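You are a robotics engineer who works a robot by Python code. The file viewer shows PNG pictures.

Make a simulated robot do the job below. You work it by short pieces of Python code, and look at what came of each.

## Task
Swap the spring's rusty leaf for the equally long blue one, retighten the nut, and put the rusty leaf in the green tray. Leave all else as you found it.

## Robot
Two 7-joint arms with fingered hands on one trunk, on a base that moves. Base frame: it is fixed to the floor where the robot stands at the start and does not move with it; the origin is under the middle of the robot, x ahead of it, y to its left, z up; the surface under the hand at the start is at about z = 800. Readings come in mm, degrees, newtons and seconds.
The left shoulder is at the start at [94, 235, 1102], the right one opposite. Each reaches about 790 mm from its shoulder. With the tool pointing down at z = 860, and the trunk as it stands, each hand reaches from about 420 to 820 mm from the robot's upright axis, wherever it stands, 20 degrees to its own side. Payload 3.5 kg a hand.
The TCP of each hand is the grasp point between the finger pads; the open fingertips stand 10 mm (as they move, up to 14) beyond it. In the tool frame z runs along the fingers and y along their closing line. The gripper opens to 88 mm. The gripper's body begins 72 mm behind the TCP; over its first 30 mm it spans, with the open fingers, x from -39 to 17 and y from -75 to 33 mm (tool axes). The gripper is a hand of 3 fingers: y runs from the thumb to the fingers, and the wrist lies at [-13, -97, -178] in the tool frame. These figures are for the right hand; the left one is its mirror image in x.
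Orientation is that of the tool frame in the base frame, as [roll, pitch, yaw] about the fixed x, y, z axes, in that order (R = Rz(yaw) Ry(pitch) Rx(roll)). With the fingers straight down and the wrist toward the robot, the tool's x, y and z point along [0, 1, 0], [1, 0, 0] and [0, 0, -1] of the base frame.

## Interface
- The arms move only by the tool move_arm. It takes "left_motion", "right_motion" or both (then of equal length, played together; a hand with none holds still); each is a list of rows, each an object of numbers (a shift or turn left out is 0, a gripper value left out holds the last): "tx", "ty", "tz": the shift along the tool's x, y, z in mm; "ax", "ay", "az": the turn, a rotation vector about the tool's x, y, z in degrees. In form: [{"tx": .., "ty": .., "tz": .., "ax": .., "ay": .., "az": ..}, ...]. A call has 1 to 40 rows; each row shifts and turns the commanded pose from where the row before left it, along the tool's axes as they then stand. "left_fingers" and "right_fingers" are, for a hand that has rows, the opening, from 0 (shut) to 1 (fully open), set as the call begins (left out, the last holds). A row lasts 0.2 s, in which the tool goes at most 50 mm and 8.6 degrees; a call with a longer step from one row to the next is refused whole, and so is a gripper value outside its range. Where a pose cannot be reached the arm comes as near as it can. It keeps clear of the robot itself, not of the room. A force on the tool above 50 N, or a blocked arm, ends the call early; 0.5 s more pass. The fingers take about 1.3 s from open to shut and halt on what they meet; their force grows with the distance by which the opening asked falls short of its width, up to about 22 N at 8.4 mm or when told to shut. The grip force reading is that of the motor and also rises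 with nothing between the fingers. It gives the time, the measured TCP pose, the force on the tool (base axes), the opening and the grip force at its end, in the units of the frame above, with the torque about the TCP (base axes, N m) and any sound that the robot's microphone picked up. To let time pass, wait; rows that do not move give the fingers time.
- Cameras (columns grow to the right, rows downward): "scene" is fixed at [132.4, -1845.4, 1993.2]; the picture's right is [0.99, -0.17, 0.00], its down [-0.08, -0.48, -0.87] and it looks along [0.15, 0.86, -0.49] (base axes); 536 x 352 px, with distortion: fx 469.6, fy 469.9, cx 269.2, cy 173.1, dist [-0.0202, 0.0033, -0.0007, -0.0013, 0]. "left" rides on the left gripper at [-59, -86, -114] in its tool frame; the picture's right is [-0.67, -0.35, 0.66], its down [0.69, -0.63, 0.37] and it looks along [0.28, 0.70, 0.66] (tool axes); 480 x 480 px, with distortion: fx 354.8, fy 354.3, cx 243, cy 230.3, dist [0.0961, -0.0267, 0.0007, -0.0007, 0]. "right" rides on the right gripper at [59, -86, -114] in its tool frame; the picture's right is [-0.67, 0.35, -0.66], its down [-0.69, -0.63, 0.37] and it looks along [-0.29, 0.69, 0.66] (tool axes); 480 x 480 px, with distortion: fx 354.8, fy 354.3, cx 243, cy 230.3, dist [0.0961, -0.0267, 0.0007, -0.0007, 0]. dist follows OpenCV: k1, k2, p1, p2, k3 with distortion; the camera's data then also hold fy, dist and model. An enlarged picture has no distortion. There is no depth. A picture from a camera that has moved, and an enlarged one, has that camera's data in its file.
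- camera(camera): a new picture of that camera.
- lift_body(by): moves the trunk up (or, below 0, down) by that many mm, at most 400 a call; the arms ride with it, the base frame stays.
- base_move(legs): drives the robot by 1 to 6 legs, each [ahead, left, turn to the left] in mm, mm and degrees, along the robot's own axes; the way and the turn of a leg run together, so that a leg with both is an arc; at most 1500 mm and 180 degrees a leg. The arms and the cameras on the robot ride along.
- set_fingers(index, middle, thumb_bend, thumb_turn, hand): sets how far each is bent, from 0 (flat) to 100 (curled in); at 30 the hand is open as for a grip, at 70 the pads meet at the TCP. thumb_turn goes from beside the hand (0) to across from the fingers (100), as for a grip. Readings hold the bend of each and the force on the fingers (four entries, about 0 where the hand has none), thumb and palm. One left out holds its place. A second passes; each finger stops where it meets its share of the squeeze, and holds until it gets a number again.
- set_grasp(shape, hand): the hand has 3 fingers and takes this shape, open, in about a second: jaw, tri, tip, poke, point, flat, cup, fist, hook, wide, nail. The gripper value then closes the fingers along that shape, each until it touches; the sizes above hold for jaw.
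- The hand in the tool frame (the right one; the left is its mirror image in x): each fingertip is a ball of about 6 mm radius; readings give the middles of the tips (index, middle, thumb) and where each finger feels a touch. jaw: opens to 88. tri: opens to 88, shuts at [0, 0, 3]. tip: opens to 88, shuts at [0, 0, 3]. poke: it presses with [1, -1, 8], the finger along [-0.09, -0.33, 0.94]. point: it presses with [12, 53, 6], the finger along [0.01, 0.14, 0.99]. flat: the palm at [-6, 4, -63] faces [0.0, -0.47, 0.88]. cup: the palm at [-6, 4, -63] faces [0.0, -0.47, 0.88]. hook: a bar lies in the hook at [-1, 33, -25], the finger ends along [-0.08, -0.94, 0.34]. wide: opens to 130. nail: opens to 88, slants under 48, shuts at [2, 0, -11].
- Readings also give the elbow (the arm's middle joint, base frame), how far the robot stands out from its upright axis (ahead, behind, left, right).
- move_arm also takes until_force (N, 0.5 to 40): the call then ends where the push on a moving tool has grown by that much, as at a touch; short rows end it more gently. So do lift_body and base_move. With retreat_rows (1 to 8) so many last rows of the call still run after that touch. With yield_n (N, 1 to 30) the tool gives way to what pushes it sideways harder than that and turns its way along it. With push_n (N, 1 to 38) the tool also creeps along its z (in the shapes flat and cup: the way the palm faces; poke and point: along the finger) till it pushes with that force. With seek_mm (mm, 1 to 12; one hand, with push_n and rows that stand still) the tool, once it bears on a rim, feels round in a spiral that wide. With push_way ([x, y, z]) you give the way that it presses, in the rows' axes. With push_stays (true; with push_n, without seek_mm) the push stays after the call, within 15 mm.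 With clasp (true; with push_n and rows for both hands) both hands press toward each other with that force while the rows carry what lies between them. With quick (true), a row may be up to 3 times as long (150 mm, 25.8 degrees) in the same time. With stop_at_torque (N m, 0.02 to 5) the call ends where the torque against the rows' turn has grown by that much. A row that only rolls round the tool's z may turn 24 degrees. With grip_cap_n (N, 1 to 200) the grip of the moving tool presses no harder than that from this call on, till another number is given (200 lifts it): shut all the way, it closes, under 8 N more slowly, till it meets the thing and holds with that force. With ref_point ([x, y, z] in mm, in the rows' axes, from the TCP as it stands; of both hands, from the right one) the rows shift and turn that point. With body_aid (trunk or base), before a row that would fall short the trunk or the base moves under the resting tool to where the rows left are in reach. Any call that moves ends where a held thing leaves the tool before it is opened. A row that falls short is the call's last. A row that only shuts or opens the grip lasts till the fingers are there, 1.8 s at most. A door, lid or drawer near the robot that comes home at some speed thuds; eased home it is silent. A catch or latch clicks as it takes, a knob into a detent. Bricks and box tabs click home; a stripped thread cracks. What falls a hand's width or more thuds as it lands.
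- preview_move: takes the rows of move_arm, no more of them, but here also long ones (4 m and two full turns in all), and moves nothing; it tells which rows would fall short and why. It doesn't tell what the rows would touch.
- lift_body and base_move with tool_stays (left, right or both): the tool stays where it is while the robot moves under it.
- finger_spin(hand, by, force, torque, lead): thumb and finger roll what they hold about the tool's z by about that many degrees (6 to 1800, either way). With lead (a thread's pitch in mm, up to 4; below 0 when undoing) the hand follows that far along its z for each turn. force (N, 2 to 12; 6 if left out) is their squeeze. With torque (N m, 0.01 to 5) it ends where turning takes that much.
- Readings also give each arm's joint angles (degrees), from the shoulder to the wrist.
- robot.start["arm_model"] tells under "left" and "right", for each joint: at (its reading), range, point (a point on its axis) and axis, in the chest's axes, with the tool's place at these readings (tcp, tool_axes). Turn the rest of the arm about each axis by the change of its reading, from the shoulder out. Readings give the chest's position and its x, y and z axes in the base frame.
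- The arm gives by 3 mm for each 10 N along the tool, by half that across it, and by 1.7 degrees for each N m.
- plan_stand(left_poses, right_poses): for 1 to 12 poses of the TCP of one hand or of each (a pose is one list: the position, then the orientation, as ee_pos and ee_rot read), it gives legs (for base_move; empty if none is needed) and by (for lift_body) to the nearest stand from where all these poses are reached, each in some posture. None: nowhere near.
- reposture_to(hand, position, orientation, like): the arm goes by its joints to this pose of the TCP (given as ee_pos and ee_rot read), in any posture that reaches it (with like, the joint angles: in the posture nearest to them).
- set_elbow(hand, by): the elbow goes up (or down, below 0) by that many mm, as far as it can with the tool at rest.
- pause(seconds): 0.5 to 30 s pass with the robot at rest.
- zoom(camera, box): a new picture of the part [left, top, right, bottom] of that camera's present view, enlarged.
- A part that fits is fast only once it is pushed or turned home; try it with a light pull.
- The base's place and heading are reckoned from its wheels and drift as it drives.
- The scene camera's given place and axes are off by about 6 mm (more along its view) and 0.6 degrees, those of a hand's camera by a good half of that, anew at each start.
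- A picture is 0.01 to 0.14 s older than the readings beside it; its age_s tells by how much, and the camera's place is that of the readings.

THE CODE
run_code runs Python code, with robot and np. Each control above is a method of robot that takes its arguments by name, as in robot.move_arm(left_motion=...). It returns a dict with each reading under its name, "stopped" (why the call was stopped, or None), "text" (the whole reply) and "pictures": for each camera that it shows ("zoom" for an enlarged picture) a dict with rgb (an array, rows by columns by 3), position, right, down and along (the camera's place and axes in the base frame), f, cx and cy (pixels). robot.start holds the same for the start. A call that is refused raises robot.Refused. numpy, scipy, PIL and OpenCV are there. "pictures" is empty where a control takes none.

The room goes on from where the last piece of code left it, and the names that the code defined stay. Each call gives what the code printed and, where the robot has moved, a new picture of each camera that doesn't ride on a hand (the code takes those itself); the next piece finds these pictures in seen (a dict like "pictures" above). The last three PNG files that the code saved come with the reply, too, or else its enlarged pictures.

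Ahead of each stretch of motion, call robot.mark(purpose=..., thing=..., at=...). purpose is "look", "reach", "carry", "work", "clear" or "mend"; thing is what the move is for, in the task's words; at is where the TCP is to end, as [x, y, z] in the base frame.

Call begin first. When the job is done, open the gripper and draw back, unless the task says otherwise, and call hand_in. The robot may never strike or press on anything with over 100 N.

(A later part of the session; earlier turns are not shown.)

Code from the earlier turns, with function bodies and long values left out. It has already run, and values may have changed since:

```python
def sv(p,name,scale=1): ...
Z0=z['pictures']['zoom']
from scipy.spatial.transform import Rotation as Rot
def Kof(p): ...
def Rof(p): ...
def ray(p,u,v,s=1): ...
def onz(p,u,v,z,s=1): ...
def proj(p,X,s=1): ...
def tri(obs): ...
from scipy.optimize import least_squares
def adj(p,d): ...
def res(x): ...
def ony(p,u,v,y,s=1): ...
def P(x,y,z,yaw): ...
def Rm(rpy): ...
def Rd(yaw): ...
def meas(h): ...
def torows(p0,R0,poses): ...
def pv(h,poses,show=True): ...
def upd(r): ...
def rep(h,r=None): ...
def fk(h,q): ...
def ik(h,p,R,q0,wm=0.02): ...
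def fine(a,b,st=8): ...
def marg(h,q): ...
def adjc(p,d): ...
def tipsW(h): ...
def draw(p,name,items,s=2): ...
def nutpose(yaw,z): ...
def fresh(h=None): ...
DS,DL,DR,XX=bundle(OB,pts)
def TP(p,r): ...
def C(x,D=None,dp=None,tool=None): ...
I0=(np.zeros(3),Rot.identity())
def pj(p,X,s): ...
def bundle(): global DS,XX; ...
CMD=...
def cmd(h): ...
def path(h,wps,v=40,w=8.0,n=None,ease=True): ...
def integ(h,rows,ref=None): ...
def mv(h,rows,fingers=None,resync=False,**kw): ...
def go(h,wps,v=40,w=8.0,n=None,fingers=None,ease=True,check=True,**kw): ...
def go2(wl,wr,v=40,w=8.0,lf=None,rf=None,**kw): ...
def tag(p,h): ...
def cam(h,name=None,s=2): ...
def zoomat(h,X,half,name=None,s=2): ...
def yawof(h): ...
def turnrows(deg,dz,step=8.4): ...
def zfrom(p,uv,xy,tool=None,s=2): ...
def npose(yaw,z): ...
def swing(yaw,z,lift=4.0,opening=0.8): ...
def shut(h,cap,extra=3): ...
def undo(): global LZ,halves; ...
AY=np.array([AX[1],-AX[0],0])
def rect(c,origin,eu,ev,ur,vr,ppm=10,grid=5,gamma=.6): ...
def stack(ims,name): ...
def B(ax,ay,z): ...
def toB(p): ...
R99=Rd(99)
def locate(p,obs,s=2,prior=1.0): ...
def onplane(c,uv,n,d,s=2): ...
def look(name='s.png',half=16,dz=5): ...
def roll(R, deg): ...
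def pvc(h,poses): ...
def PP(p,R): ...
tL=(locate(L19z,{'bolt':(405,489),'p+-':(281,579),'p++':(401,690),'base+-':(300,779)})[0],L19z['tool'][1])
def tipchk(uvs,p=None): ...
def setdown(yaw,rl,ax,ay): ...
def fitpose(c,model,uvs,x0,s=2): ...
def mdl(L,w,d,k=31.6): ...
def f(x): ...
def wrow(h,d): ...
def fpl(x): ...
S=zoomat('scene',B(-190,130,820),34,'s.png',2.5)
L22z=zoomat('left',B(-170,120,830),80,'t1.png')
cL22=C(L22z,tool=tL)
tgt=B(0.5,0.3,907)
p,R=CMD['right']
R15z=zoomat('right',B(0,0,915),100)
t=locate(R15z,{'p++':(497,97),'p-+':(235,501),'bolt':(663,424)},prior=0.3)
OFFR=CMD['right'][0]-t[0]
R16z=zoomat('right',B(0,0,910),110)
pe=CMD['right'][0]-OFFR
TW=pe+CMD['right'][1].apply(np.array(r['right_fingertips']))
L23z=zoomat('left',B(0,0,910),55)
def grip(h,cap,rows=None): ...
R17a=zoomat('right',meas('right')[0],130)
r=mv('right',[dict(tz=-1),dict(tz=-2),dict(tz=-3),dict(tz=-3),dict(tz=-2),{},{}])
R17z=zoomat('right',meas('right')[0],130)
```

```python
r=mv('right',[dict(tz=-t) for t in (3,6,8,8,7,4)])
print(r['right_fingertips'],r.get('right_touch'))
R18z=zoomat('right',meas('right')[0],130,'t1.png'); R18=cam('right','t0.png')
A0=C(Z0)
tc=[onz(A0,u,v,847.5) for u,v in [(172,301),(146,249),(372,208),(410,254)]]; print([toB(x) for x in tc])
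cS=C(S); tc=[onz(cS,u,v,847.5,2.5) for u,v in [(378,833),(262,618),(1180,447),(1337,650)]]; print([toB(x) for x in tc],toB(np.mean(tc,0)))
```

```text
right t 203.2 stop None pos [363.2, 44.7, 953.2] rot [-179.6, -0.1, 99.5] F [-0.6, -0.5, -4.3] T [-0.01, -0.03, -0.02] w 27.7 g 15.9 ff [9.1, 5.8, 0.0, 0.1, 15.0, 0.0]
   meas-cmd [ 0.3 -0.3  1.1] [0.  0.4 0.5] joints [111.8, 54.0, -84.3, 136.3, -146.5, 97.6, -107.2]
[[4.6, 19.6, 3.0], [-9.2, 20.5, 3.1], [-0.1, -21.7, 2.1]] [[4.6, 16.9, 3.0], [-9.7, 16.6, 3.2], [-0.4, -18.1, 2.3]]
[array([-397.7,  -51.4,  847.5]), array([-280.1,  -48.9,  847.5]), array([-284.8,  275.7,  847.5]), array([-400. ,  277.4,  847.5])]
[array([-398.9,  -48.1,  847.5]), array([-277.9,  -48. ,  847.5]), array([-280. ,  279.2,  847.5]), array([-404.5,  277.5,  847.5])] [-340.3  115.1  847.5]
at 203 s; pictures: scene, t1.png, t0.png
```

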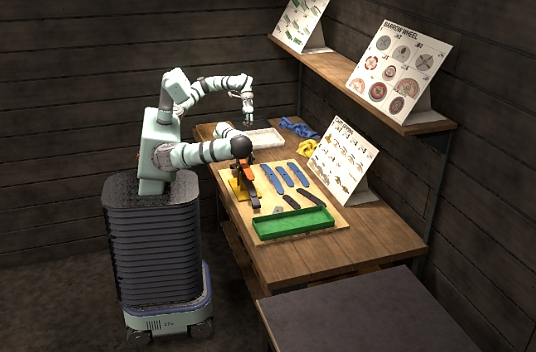

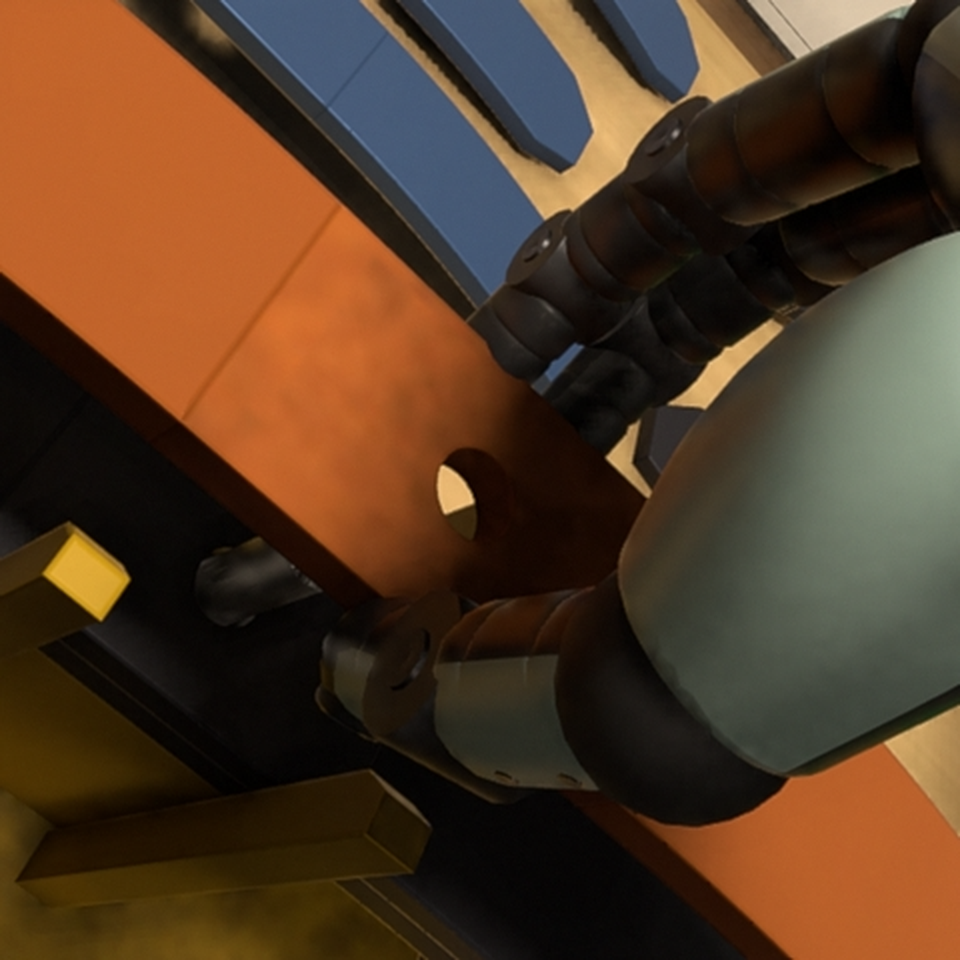

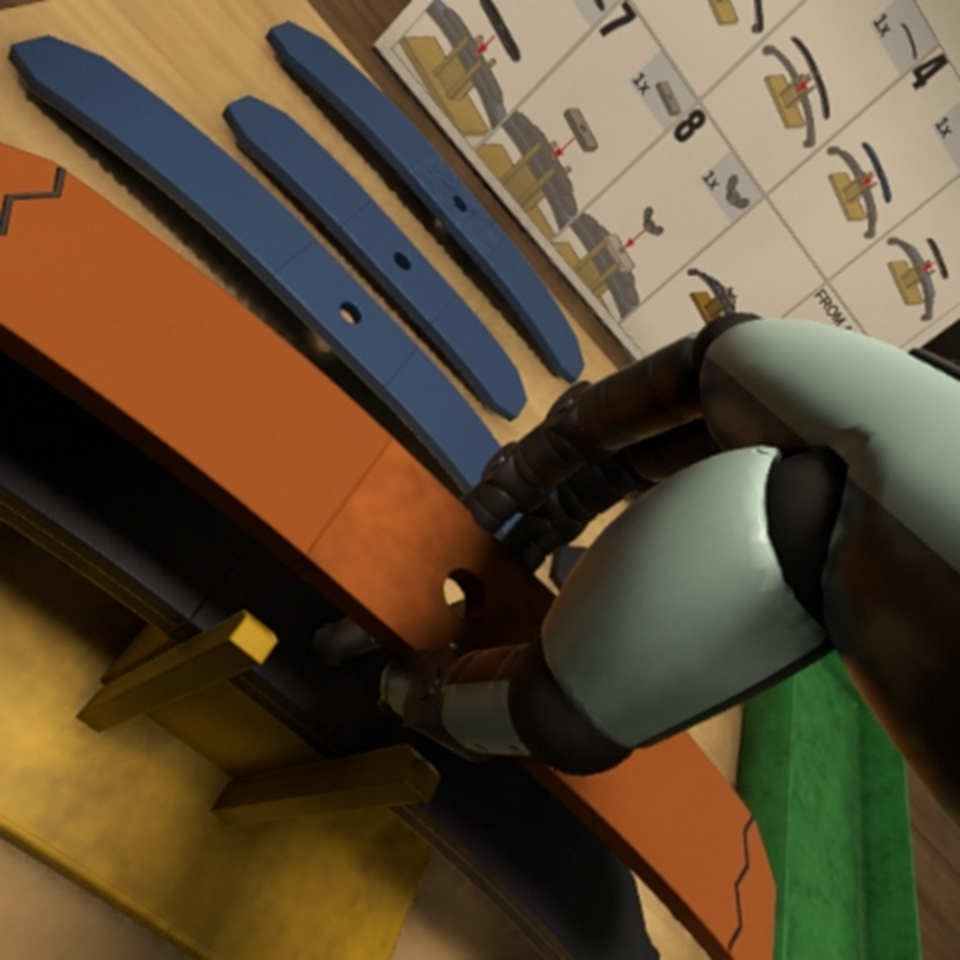

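```python
R9=Rd(9); TT=B(-340,115,836)
robot.mark(purpose='carry',thing='rusty leaf',at=TT.tolist())
r=go('right',[(B(-12,14,966)+OFFR,Rd(97)),(B(-150,80,965),Rd(58)),(B(-300,112,925),Rd(16)),(B(-340,115,885),R9),(TT+[0,0,14]+OFFR,R9)],v=30,w=6.5)
print(r['right_fingertips'],r.get('right_touch'))
R19=cam('right','t0.png'); S=look(half=32)
```

```text
right t 208.0 stop None pos [531.3, -272.7, 847.2] rot [-179.7, 0.4, 9.2] F [1.2, 0.8, -4.8] T [-0.03, 0.01, -0.01] w 27.8 g 16.0 ff [9.4, 5.7, 0.0, 0.1, 15.1, 0.0]
   meas-cmd [ 1.9  0.7 -1.3] [0.2 0.4 0.2] joints [95.7, 65.3, -96.5, 88.6, -146.1, 108.7, -86.8]
[[4.6, 19.6, 3.0], [-9.2, 20.5, 3.1], [-0.1, -21.7, 2.1]] [[4.8, 16.9, 3.2], [-9.5, 16.6, 2.6], [0.2, -18.3, 2.0]]
at 208 s; pictures: scene, t0.png, s.png
```

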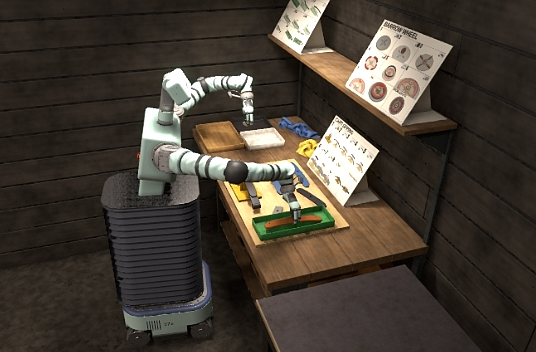

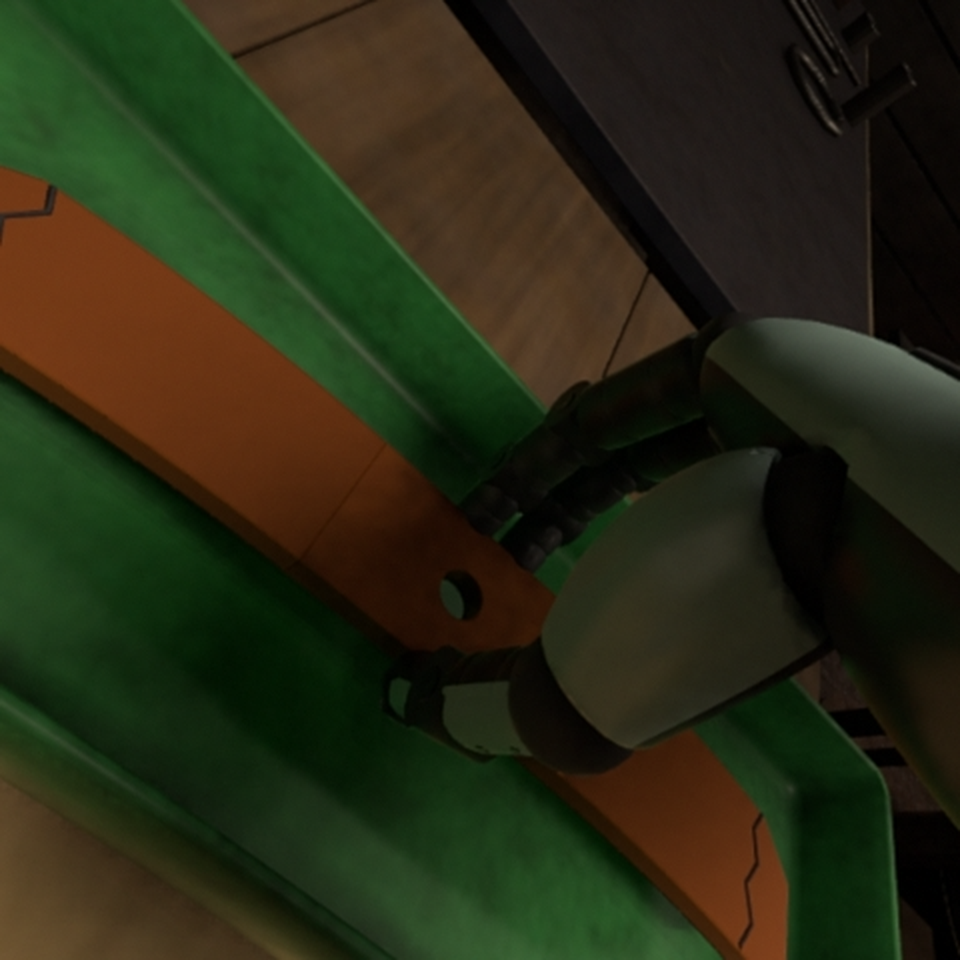

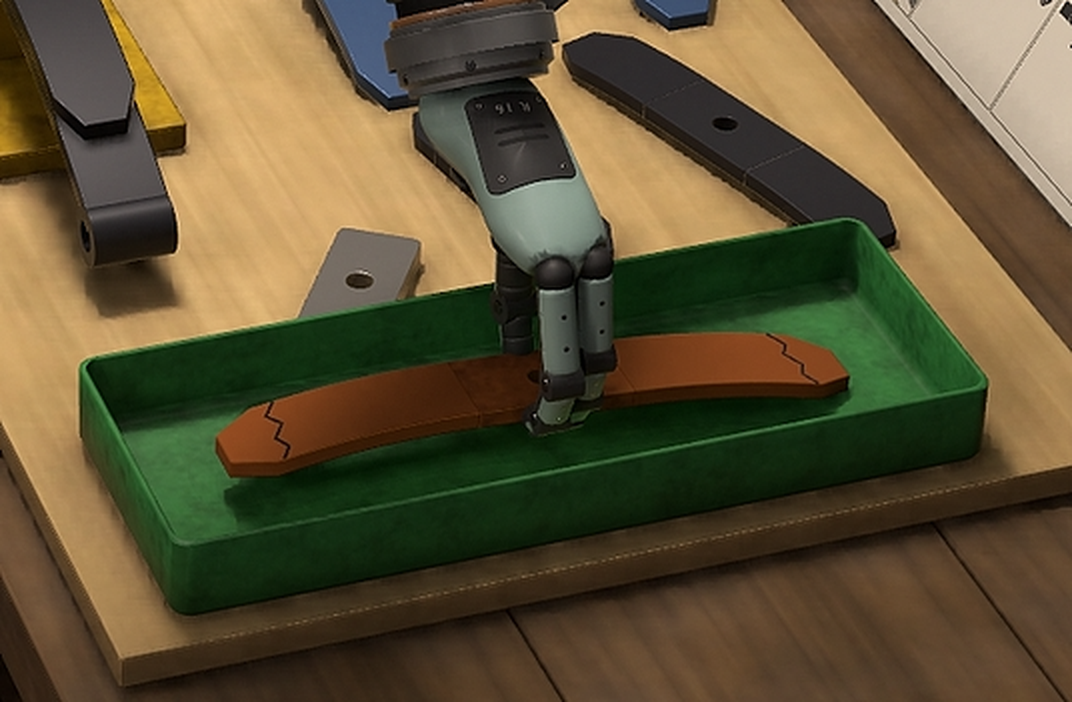

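```python
p,R=CMD['right']
r=go('right',[(p+[0,0,-17],R)],v=4,until_force=5)
print(r['right_fingertips'],r.get('right_touch'))
if r['right_wrist_force'][2]>-2:
    robot.mark(purpose='clear',thing='rusty leaf',at=B(-340,115,890).tolist())
    r=mv('right',[{}],fingers=0.58)
S=look(half=32)
# how the leaf crept in the grip
m3=[(31.6,17,0),(31.6,-17,0),(0,0,0)]
for nm,pic,uvs in (('gripped',R17a,[(347,205),(196,413),None]),('10mm',R17z,[(342,206),(189,413),None]),('46mm',R18z,[(341,207),(183,419),(473,494)]),('46mm',R18,[(390,441),(307,553),(463,593)]),('tray',R19,[(385,445),(297,564),(461,595)])):
    c=C(pic,tool=I0); print(nm,[onplane(c,uv,[0,1,0],m[1]-0.4).round(1) for uv,m in zip(uvs,m3) if uv])
```

```text
right t 209.6 stop stopped in row 6 (right hand): the force on the tool changed by as much as was asked; the commanded pose now lies on the row's line, as far along as the tool got pos [531.0, -273.2, 840.1] rot [-179.7, 0.4, 9.2] F [0.5, -0.4, -3.8] T [0.02, -0.04, 0.02] w 28.2 g 16.1 ff [9.3, 5.8, 0.0, 0.0, 15.2, 0.0]
   meas-cmd [0. 0. 0.] [0. 0. 0.] joints [94.8, 64.8, -96.5, 88.0, -146.2, 107.8, -86.0]
    ["stopped in row 6 (right hand): the force on the tool changed by as much as was asked; the commanded pose now lies on the row's line, as far along as the tool got"]
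[[4.6, 19.6, 3.0], [-9.2, 20.5, 3.1], [-0.1, -21.7, 2.1]] [[4.5, 16.9, 3.2], [-9.5, 16.9, 3.2], [0.0, -18.9, 2.2]]
gripped [array([31.8, 16.6, -0.1]), array([ 32.1, -17.4,  -1. ])]
10mm [array([32. , 16.6,  0.6]), array([ 32.5, -17.4,  -0.2])]
46mm [array([32. , 16.6,  0.8]), array([ 32.3, -17.4,   1.3]), array([ 0.2, -0.4,  1.2])]
46mm [array([32.2, 16.6,  1.7]), array([ 32.4, -17.4,   1.2]), array([ 0.4, -0.4,  1.2])]
tray [array([32.1, 16.6,  3.8]), array([ 31.6, -17.4,   6.3]), array([ 0.1, -0.4,  2.1])]
at 210 s; pictures: scene, s.png
```

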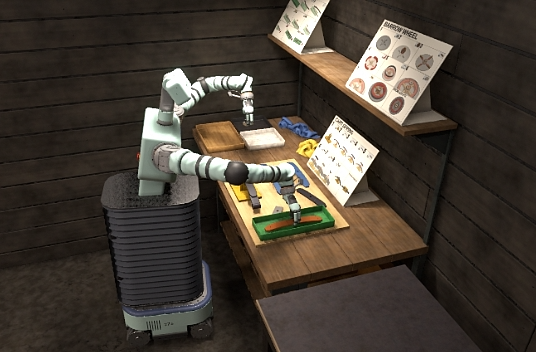

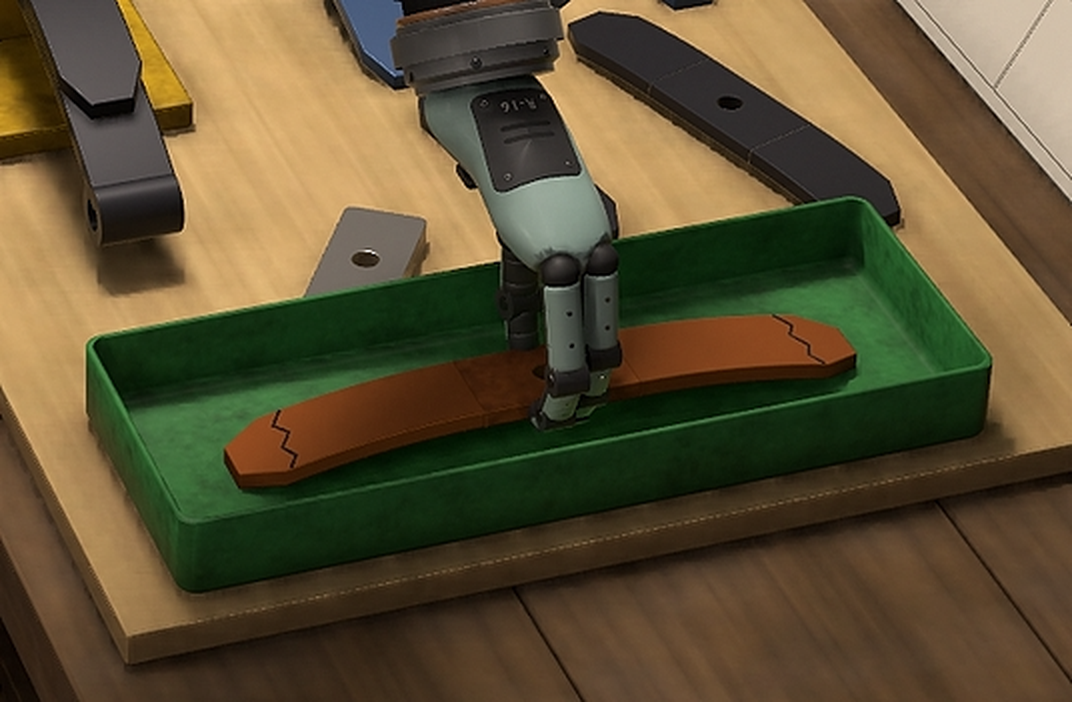

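```python
r=mv('right',[dict(tz=1.0),{}],fingers=0.58)
robot.mark(purpose='clear',thing='rusty leaf',at=B(-335,118,890).tolist())
H3=XX['h3']; print(toB(H3))
p,R=CMD['right']
r=go('right',[(p+[0,0,50],R)],v=25,ease=True)
S=look(half=32,dz=-40)
robot.mark(purpose='reach',thing='blue leaf',at=(H3+[0,0,-1.8]).tolist())
rows=path('right',[(B(-200,190,925),Rd(45)),(B(0,280,905),Rd(92)),(H3+[0,0,35],R99)],v=38)
ex=torows(H3+[0,0,35],R99,[(H3+[0,0,-4],R99)])
print(len(rows),robot.preview_move(right_motion=rows+ex)['text'])
```

```text
right t 210.5 stop None pos [531.5, -272.9, 838.1] rot [-179.7, 0.4, 9.2] F [-0.5, -0.8, 0.0] T [0.04, 0.0, -0.02] w 34.5 g 0.0 ff [0.0, 0.0, 0.0, 0.1, 0.0, 0.0]
   meas-cmd [ 0.5  0.3 -1. ] [-0.  0. -0.] joints [94.5, 64.5, -96.5, 87.8, -146.2, 107.5, -85.9]
[ 55.3 295.5 833.1]
right t 211.6 stop None pos [531.3, -273.3, 888.4] rot [-179.7, 0.3, 9.0] F [-0.4, 0.0, -0.6] T [0.0, 0.01, -0.06] w 52.3 g 0.0 ff [0.1, 0.0, 0.0, 0.1, 0.1, 0.1]
   meas-cmd [ 0.3 -0.1 -0.7] [ 0.  -0.1 -0.2] joints [101.2, 67.4, -97.6, 89.9, -144.6, 112.2, -90.8]
14 every row is in reach
right fingertips at the last pose, as now bent (base frame): [[677.0, 155.0, 824.0], [679.0, 141.0, 824.0], [615.0, 140.0, 825.0]]
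at 212 s; pictures: scene, s.png
```

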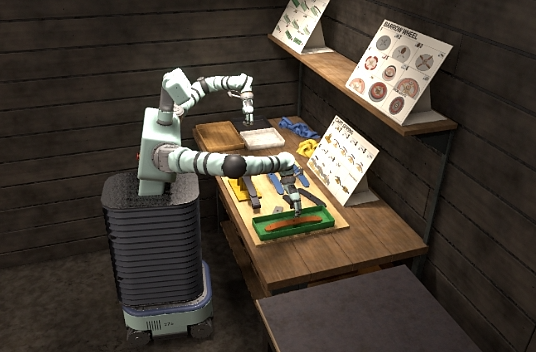

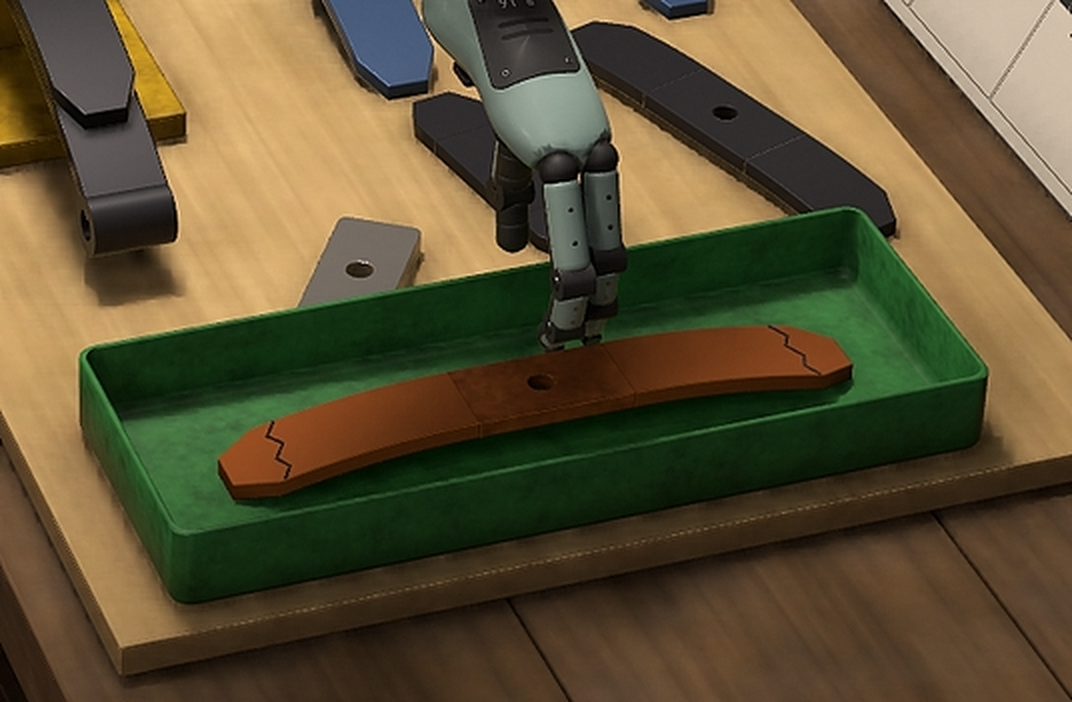

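```python
r=mv('right',rows)
R20z=zoomat('right',H3,130,'t0.png'); R20=cam('right','t1.png'); print(r['right_fingertips'],r['right_elbow'])
L25z=zoomat('left',H3,70,'t2.png')
```

```text
right t 215.8 stop None pos [647.4, 145.5, 865.7] rot [180.0, 0.3, 98.7] F [0.6, -0.3, -0.4] T [0.01, 0.01, -0.01] w 52.3 g 0.0 ff [0.0, 0.2, 0.0, 0.1, 0.0, 0.0]
   meas-cmd [ 1.3  0.4 -2.4] [-0.3 -0.  -0.3] joints [101.1, 13.4, -83.8, 42.4, -130.1, 64.2, -145.9]
[[5.4, 32.3, 4.4], [-8.5, 31.9, 3.4], [-0.5, -31.8, 3.2]] [342.8, -80.8, 1085.9]
at 216 s; pictures: scene, t0.png, t1.png, t2.png
```

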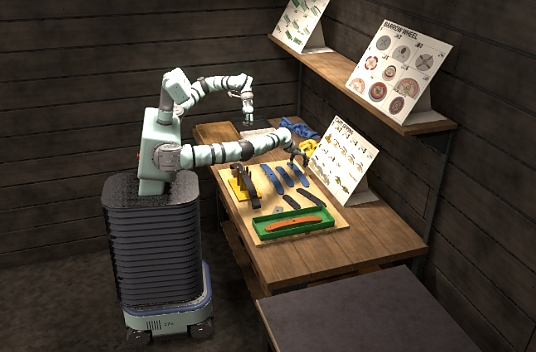

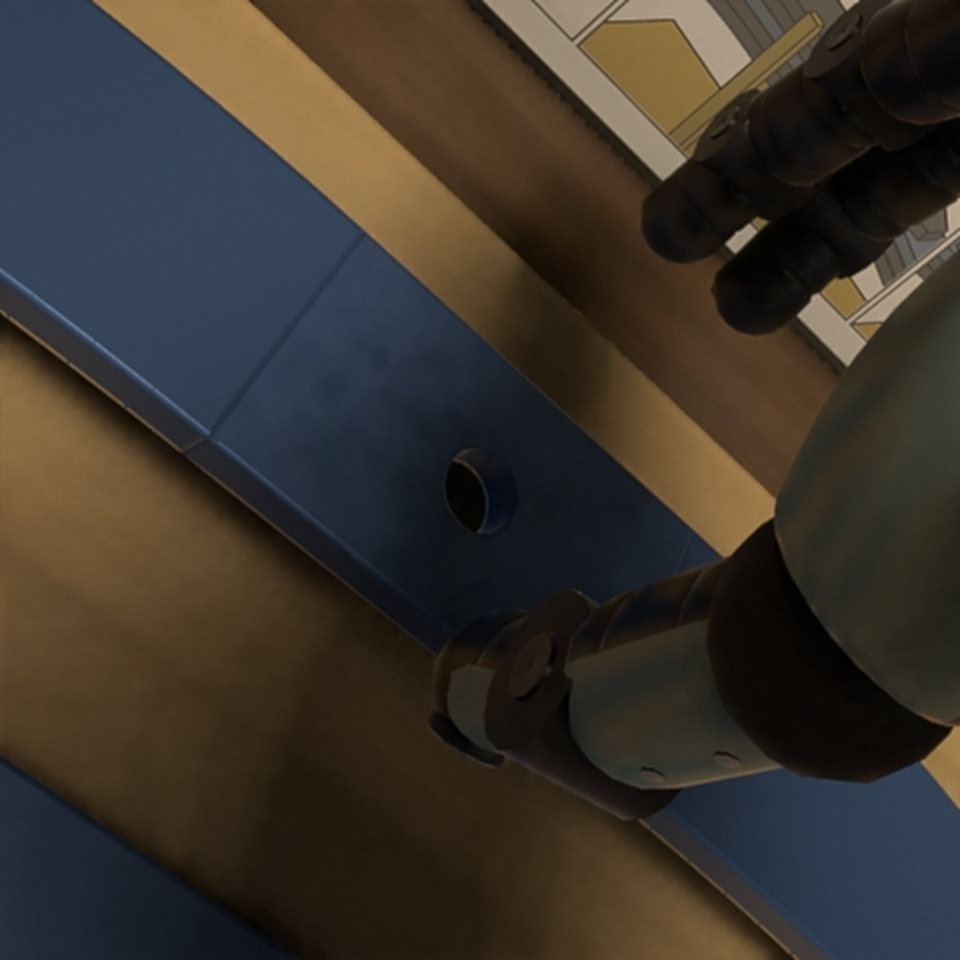

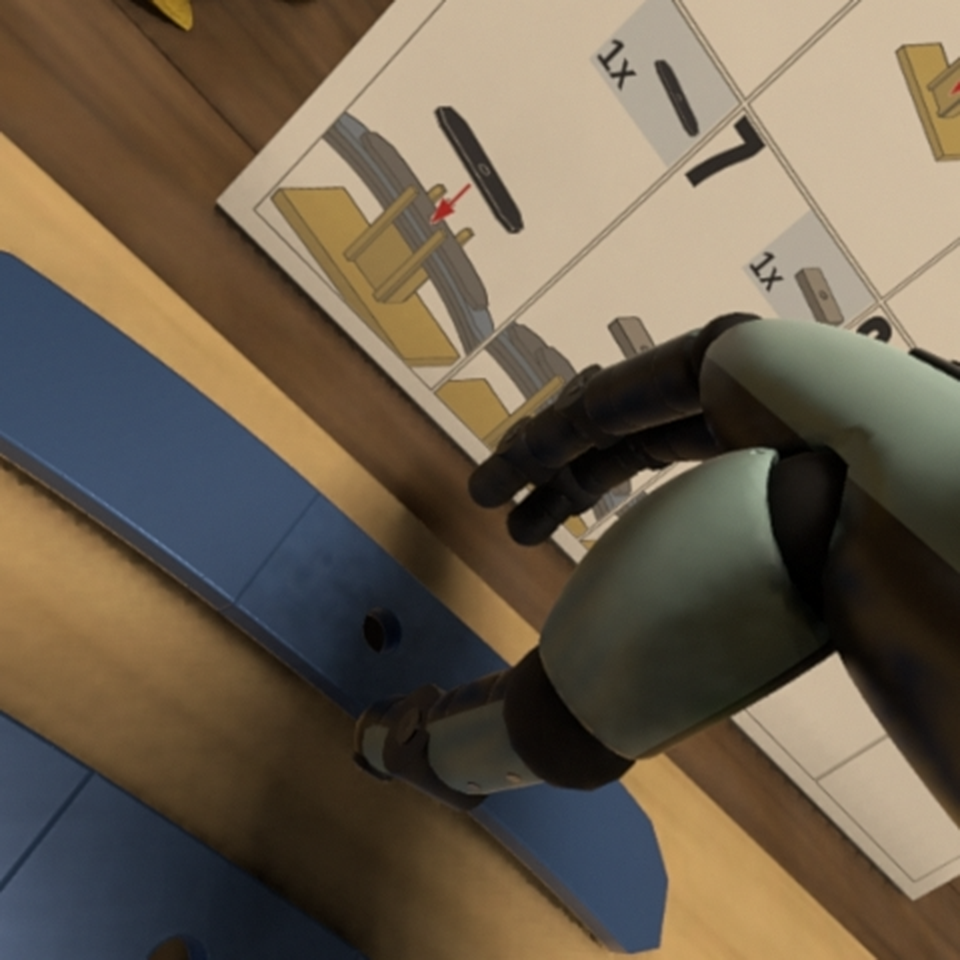

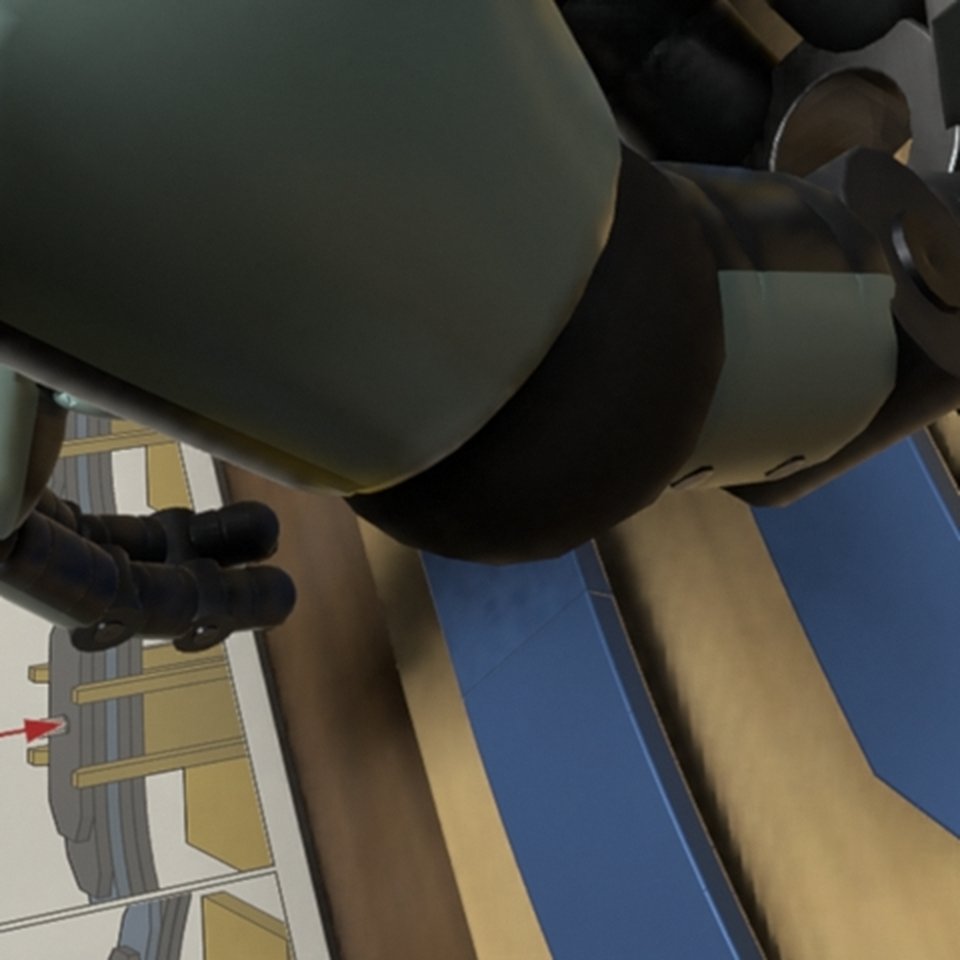

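```python
def fitflat(pic,obs,x0,Rt=None,s=2,zprior=None):
    """pose (x,y,z,yaw) of a level part in the tool frame; obs: [(model xy(z), uv)]"""
    c=C(pic,tool=I0)
    def f(x):
        R=Rot.from_euler('z',x[3],degrees=True)
        r=[pj(c,x[:3]+R.apply(np.r_[m,0][:3]),s)-uv for m,uv in obs]
        if zprior: r.append([(x[2]-zprior[0])/zprior[1]])
        return np.concatenate(r)
    so=least_squares(f,x0); return so.x,so.fun
x,e=fitflat(R20z,[((32,17),(362,233)),((32,-17),(208,439)),((0,0),(480,490)),((-32,17),(693,532))],[0,0,33,0]); print(x,e)
x2,e=fitflat(R17a,[((32,17),(347,205)),((32,-17),(196,413))],[0,0,0,0]); print('check on rusty at grip',x2,e)
pm,Rm_=meas('right'); print(Rm_.inv().apply(H3-pm), CMD['right'][1].inv().apply(H3-CMD['right'][0]))
cL=C(L25z,tool=tL); 
for a,b in [((362,233),(464,697)),((209,438),(586,591))]:
    X,e=tri([(C(R20z),*a,2),(cL,*b,2)]); print(toB(X),e,Rm_.inv().apply(X-pm))
```

```text
[-0.4 -1.2 32.  -0.6] [-1.1  1.6 -0.3 -1.5  0.8  0.4  0.7 -0.4]
check on rusty at grip [-0.6  1.1  1.7  0.3] [-0.  0.  0.  0.]
[-0.  -1.4 32.6] [-0. -0. 35.]
[ 87.2 312.1 834.7] [0.1, 0.1] [32.  15.1 30.9]
[ 86.8 278.5 834. ] [0.2, 0.2] [ 31.4 -18.5  31.6]
at 216 s; pictures: none, as the robot has not moved
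```

```python
st=np.array([.15,.25,.25,.2,.1,.05]); rows=[dict(tx=-0.3*s,ty=-1.0*s,tz=33.8*s,az=-0.5*s) for s in st]
r=mv('right',rows)
R21z=zoomat('right',meas('right')[0],130,'t0.png')
```

```text
right t 217.3 stop None pos [647.0, 144.8, 833.1] rot [179.9, 0.3, 99.2] F [0.4, -0.3, 0.5] T [0.02, 0.0, 0.0] w 52.3 g 0.1 ff [0.0, 0.1, 0.1, 0.0, 0.0, 0.0]
   meas-cmd [ 1.9  0.2 -1.2] [-0.3 -0.1 -0.3] joints [98.0, 11.2, -84.5, 39.4, -130.6, 60.5, -145.1]
at 217 s; pictures: scene, t0.png
```

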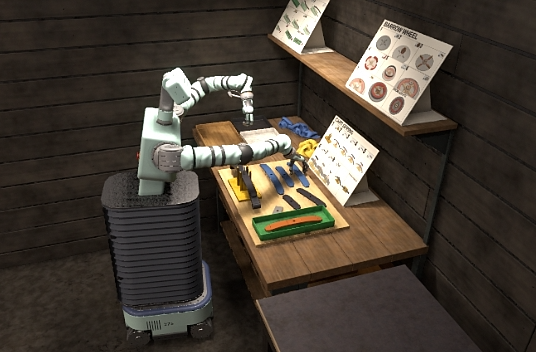

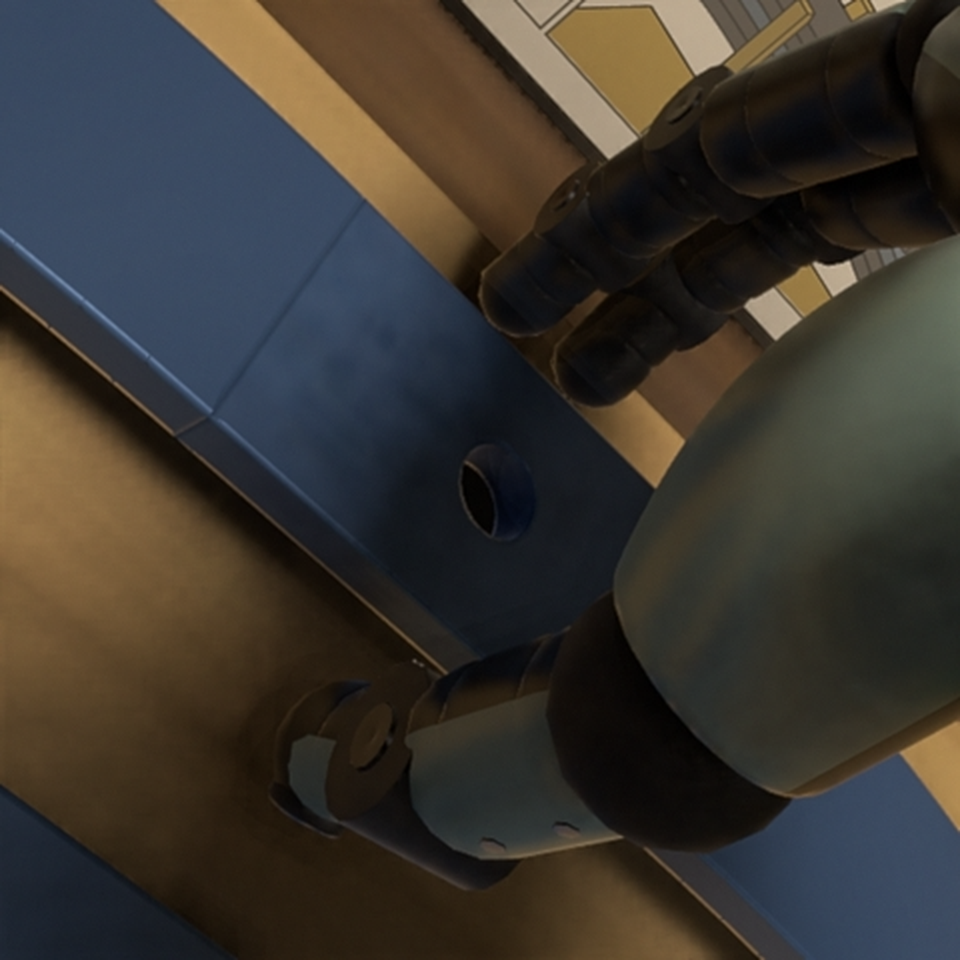

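```python
x,e=fitflat(R21z,[((32,17),(365,200)),((32,-17),(211,415)),((0,0),(497,493))],[0,0,-2,0]); print(x,e)
c=C(R21z,tool=I0); print([onplane(c,uv,[0,1,0],y).round(1) for uv,y in (((365,200),16.6),((211,415),-17.4),((497,493),-0.4),((176,436),-17.4))])
if abs(x[2]+2)<1.5:
    r=grip('right',200,[dict(tx=float(x[0]))]) if False else None
    r=mv('right',[dict(tx=float(x[0]))],fingers=0.0,grip_cap_n=200)
    for i in range(4):
        if r['right_finger forces'][4]>17: break
        r=upd(robot.pause(seconds=0.5))
    rep('right',r); print(r['right_fingertips'],r.get('right_touch'))
    R22z=zoomat('right',meas('right')[0],130,'t0.png')
```

```text
[-0.9 -0.3 -2.1  0.5] [-1.6  1.6 -0.4 -1.4  2.   0. ]
[array([31.1, 16.6, -2.8]), array([ 31.2, -17.4,  -2.5]), array([-0.8, -0.4, -1.9]), array([ 31.1, -17.4,   4.6])]
right t 219.0 stop None pos [647.5, 144.7, 833.0] rot [180.0, 0.3, 99.3] F [1.2, 0.1, 0.0] T [-0.01, -0.01, 0.02] w 25.2 g 22.4 ff [13.2, 8.3, 0.0, 0.0, 20.8, 0.1]
   meas-cmd [ 2.2  1.  -1.3] [-0.3 -0.  -0.2] joints [98.0, 11.2, -84.5, 39.4, -130.6, 60.5, -145.2]
right t 219.0 stop None pos [647.5, 144.7, 833.0] rot [180.0, 0.3, 99.3] F [1.2, 0.1, 0.0] T [-0.01, -0.01, 0.02] w 25.2 g 22.4 ff [13.2, 8.3, 0.0, 0.0, 20.8, 0.1]
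[[5.0, 19.4, 2.5], [-8.9, 19.9, 4.2], [-0.2, -21.9, 3.3]] [[5.0, 15.9, 2.8], [-8.4, 15.3, 3.6], [-0.4, -19.1, 3.4]]
at 219 s; pictures: scene, t0.png
```

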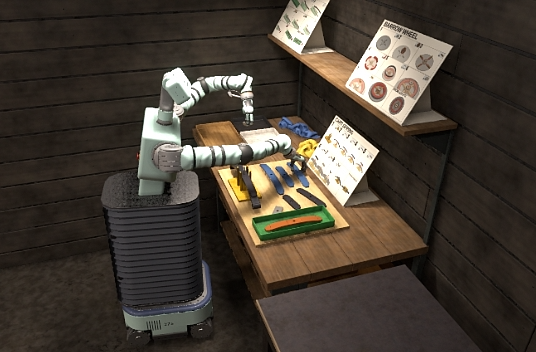

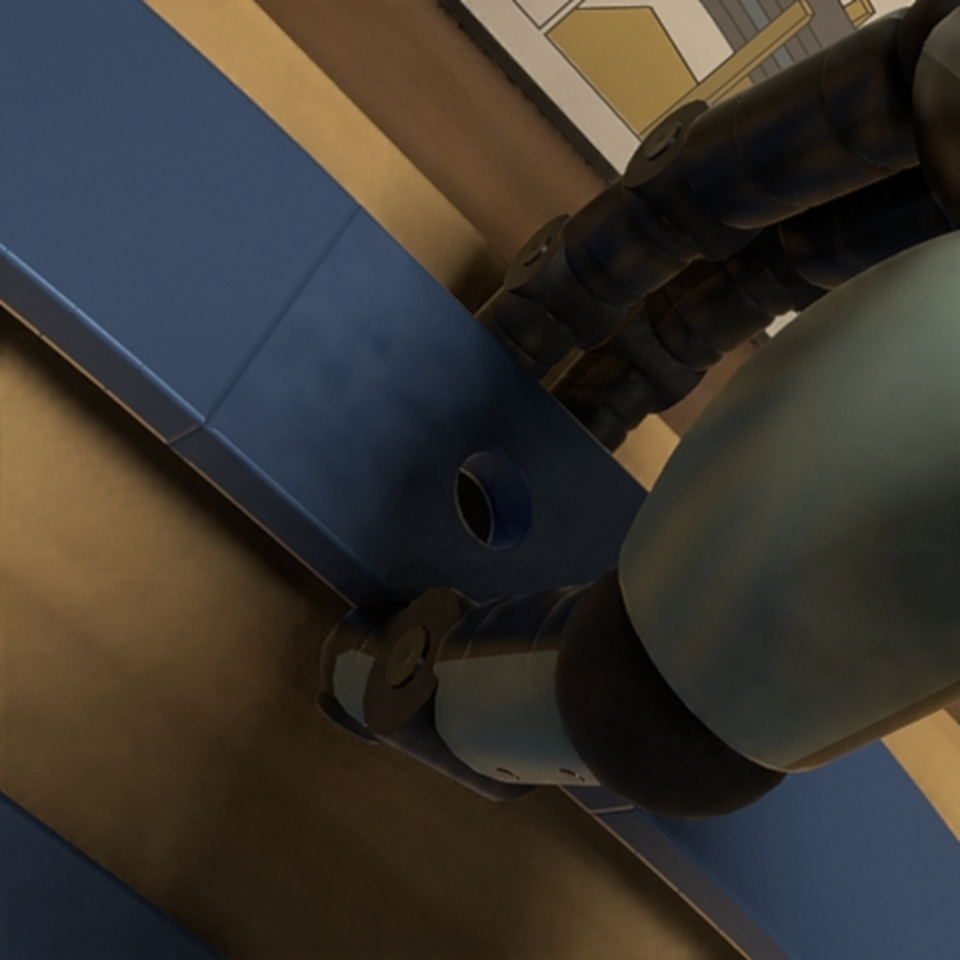

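```python
robot.mark(purpose='carry',thing='blue leaf',at=B(0,0,906).tolist())
r=mv('right',[dict(tz=-t) for t in (2,5,7,6)])
print(r['right_fingertips'],r.get('right_touch'))
R23z=zoomat('right',meas('right')[0],130,'t0.png')
```

```text
right t 220.3 stop None pos [646.4, 145.2, 853.4] rot [-180.0, 0.3, 99.2] F [0.3, -0.1, -4.7] T [0.06, -0.07, 0.0] w 23.6 g 21.9 ff [14.0, 8.1, 0.0, 0.0, 22.2, 0.0]
   meas-cmd [ 1.1  1.5 -0.9] [-0.3 -0.  -0.3] joints [99.3, 13.5, -81.8, 43.3, -133.2, 64.4, -145.7]
[[5.0, 19.4, 2.5], [-9.5, 18.8, 4.1], [1.2, -22.5, 3.8]] [[4.7, 16.2, 2.9], [-9.3, 16.2, 3.5], [0.3, -19.0, 3.1]]
at 220 s; pictures: scene, t0.png
```

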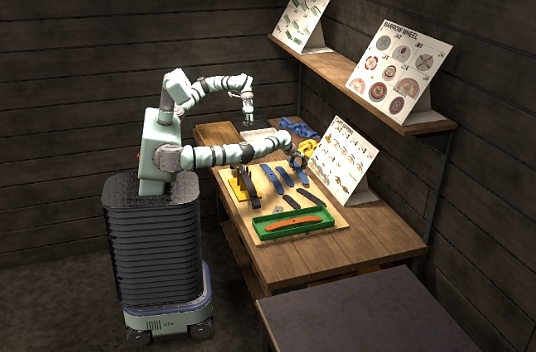

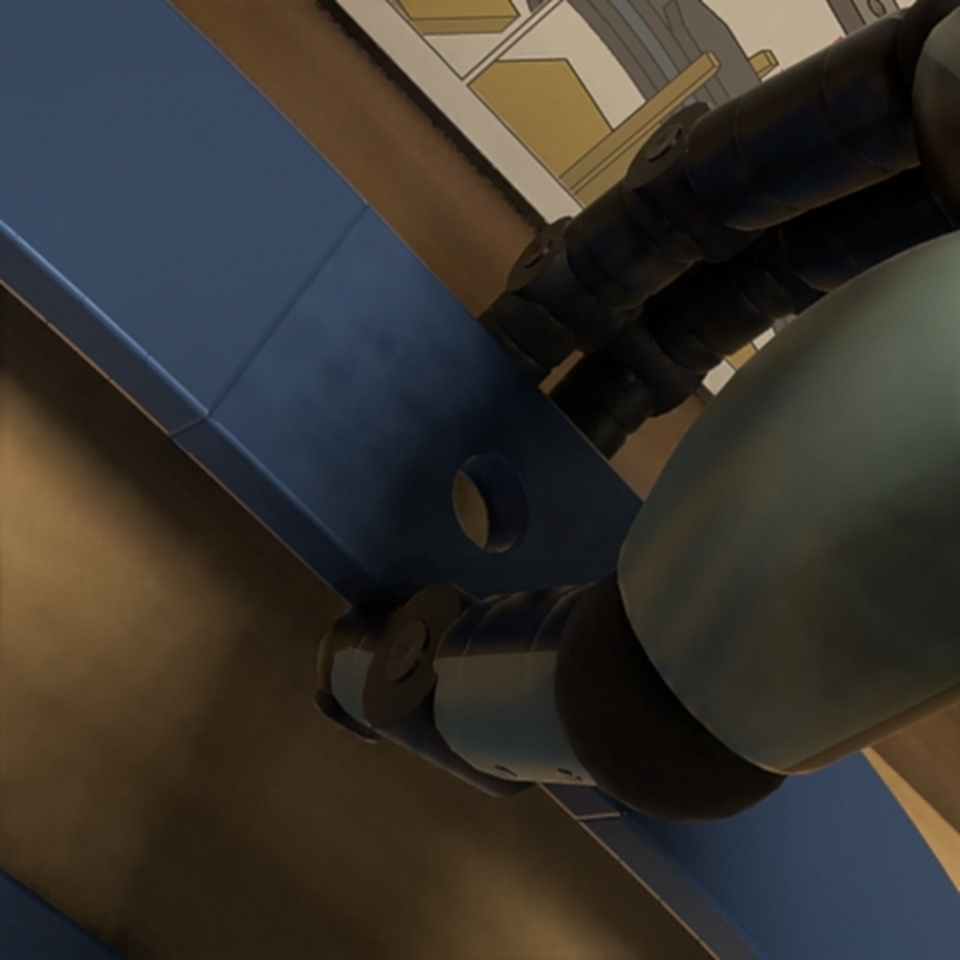

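```python
ML=[(32,17,0),(32,-17,0),(32,-17,7),(0,0,0),(-32,-17,0),(-32,-17,7)]
def held(pic,uvs,model=ML,ycen=-0.9):
    c=C(pic,tool=I0); mm=[(m,uv) for m,uv in zip(model,uvs) if uv is not None]
    def f(x):
        R=Rot.from_euler('xyz',x[3:],degrees=True)
        return np.concatenate([pj(c,x[:3]+R.apply(m),2)-uv for m,uv in mm]+[[(x[1]-ycen)*4]])
    so=least_squares(f,np.zeros(6)); return so.x,so.fun
print(held(R22z,[(360,207),(204,424),(167,443),(493,500),(637,809),(593,813)]))
xh,e=held(R23z,[(367,205),(208,416),(170,435),(490,502),(623,814),(579,820)]); print(xh,e)
```

```text
(array([-1. , -1.5, -2.1, -0.6, -0.3,  0.6]), array([-0.5,  1. , -1.2, -0.9,  1.1, -0.1,  2.1,  1.4, -0.4, -1.7, -0.6, -0.2, -2.5]))
[-1.1 -1.6 -1.5 -0.1  1.6  1.8] [-0.7  1.7 -0.7 -0.8  0.4 -0.8  2.1  1.8  0.2 -0.5 -0.9 -2.  -2.9]
at 220 s; pictures: none, as the robot has not moved
```

```python
def toolfor(xh,P,Rw=None):
    Rl=Rot.from_euler('xyz',xh[3:],degrees=True); Rt=(Rw or R99)*Rl.inv(); return P-Rt.apply(xh[:3]),Rt
pt,Rt=toolfor(xh,B(0,0,956)); p,R=CMD['right']
r=go('right',[(p+[-12,-4,35],R),(B(25,140,965),Rt),(pt+AY*22+[0,0,10],Rt),(pt,Rt)],v=32)
print(r['right_fingertips'],r.get('right_touch'))
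R24z=zoomat('right',meas('right')[0],130,'t0.png'); L26z=zoomat('left',B(0,0,945),60,'t1.png')
```

```text
right t 223.2 stop None pos [363.8, 45.3, 952.8] rot [-180.0, 1.5, 100.8] F [-0.3, -0.2, -4.2] T [0.02, 0.01, -0.02] w 23.7 g 21.5 ff [13.5, 8.4, 0.0, 0.0, 21.9, 0.0]
   meas-cmd [-0.5 -0.3 -1.7] [ 0.1 -0.1  0. ] joints [113.1, 52.9, -85.7, 136.1, -146.6, 97.7, -108.0]
[[5.0, 19.4, 2.5], [-9.5, 18.8, 4.1], [-0.9, -22.1, 4.0]] [[5.4, 15.9, 2.8], [-10.2, 15.9, 3.9], [-0.7, -18.5, 2.8]]
at 223 s; pictures: scene, t0.png, t1.png
```

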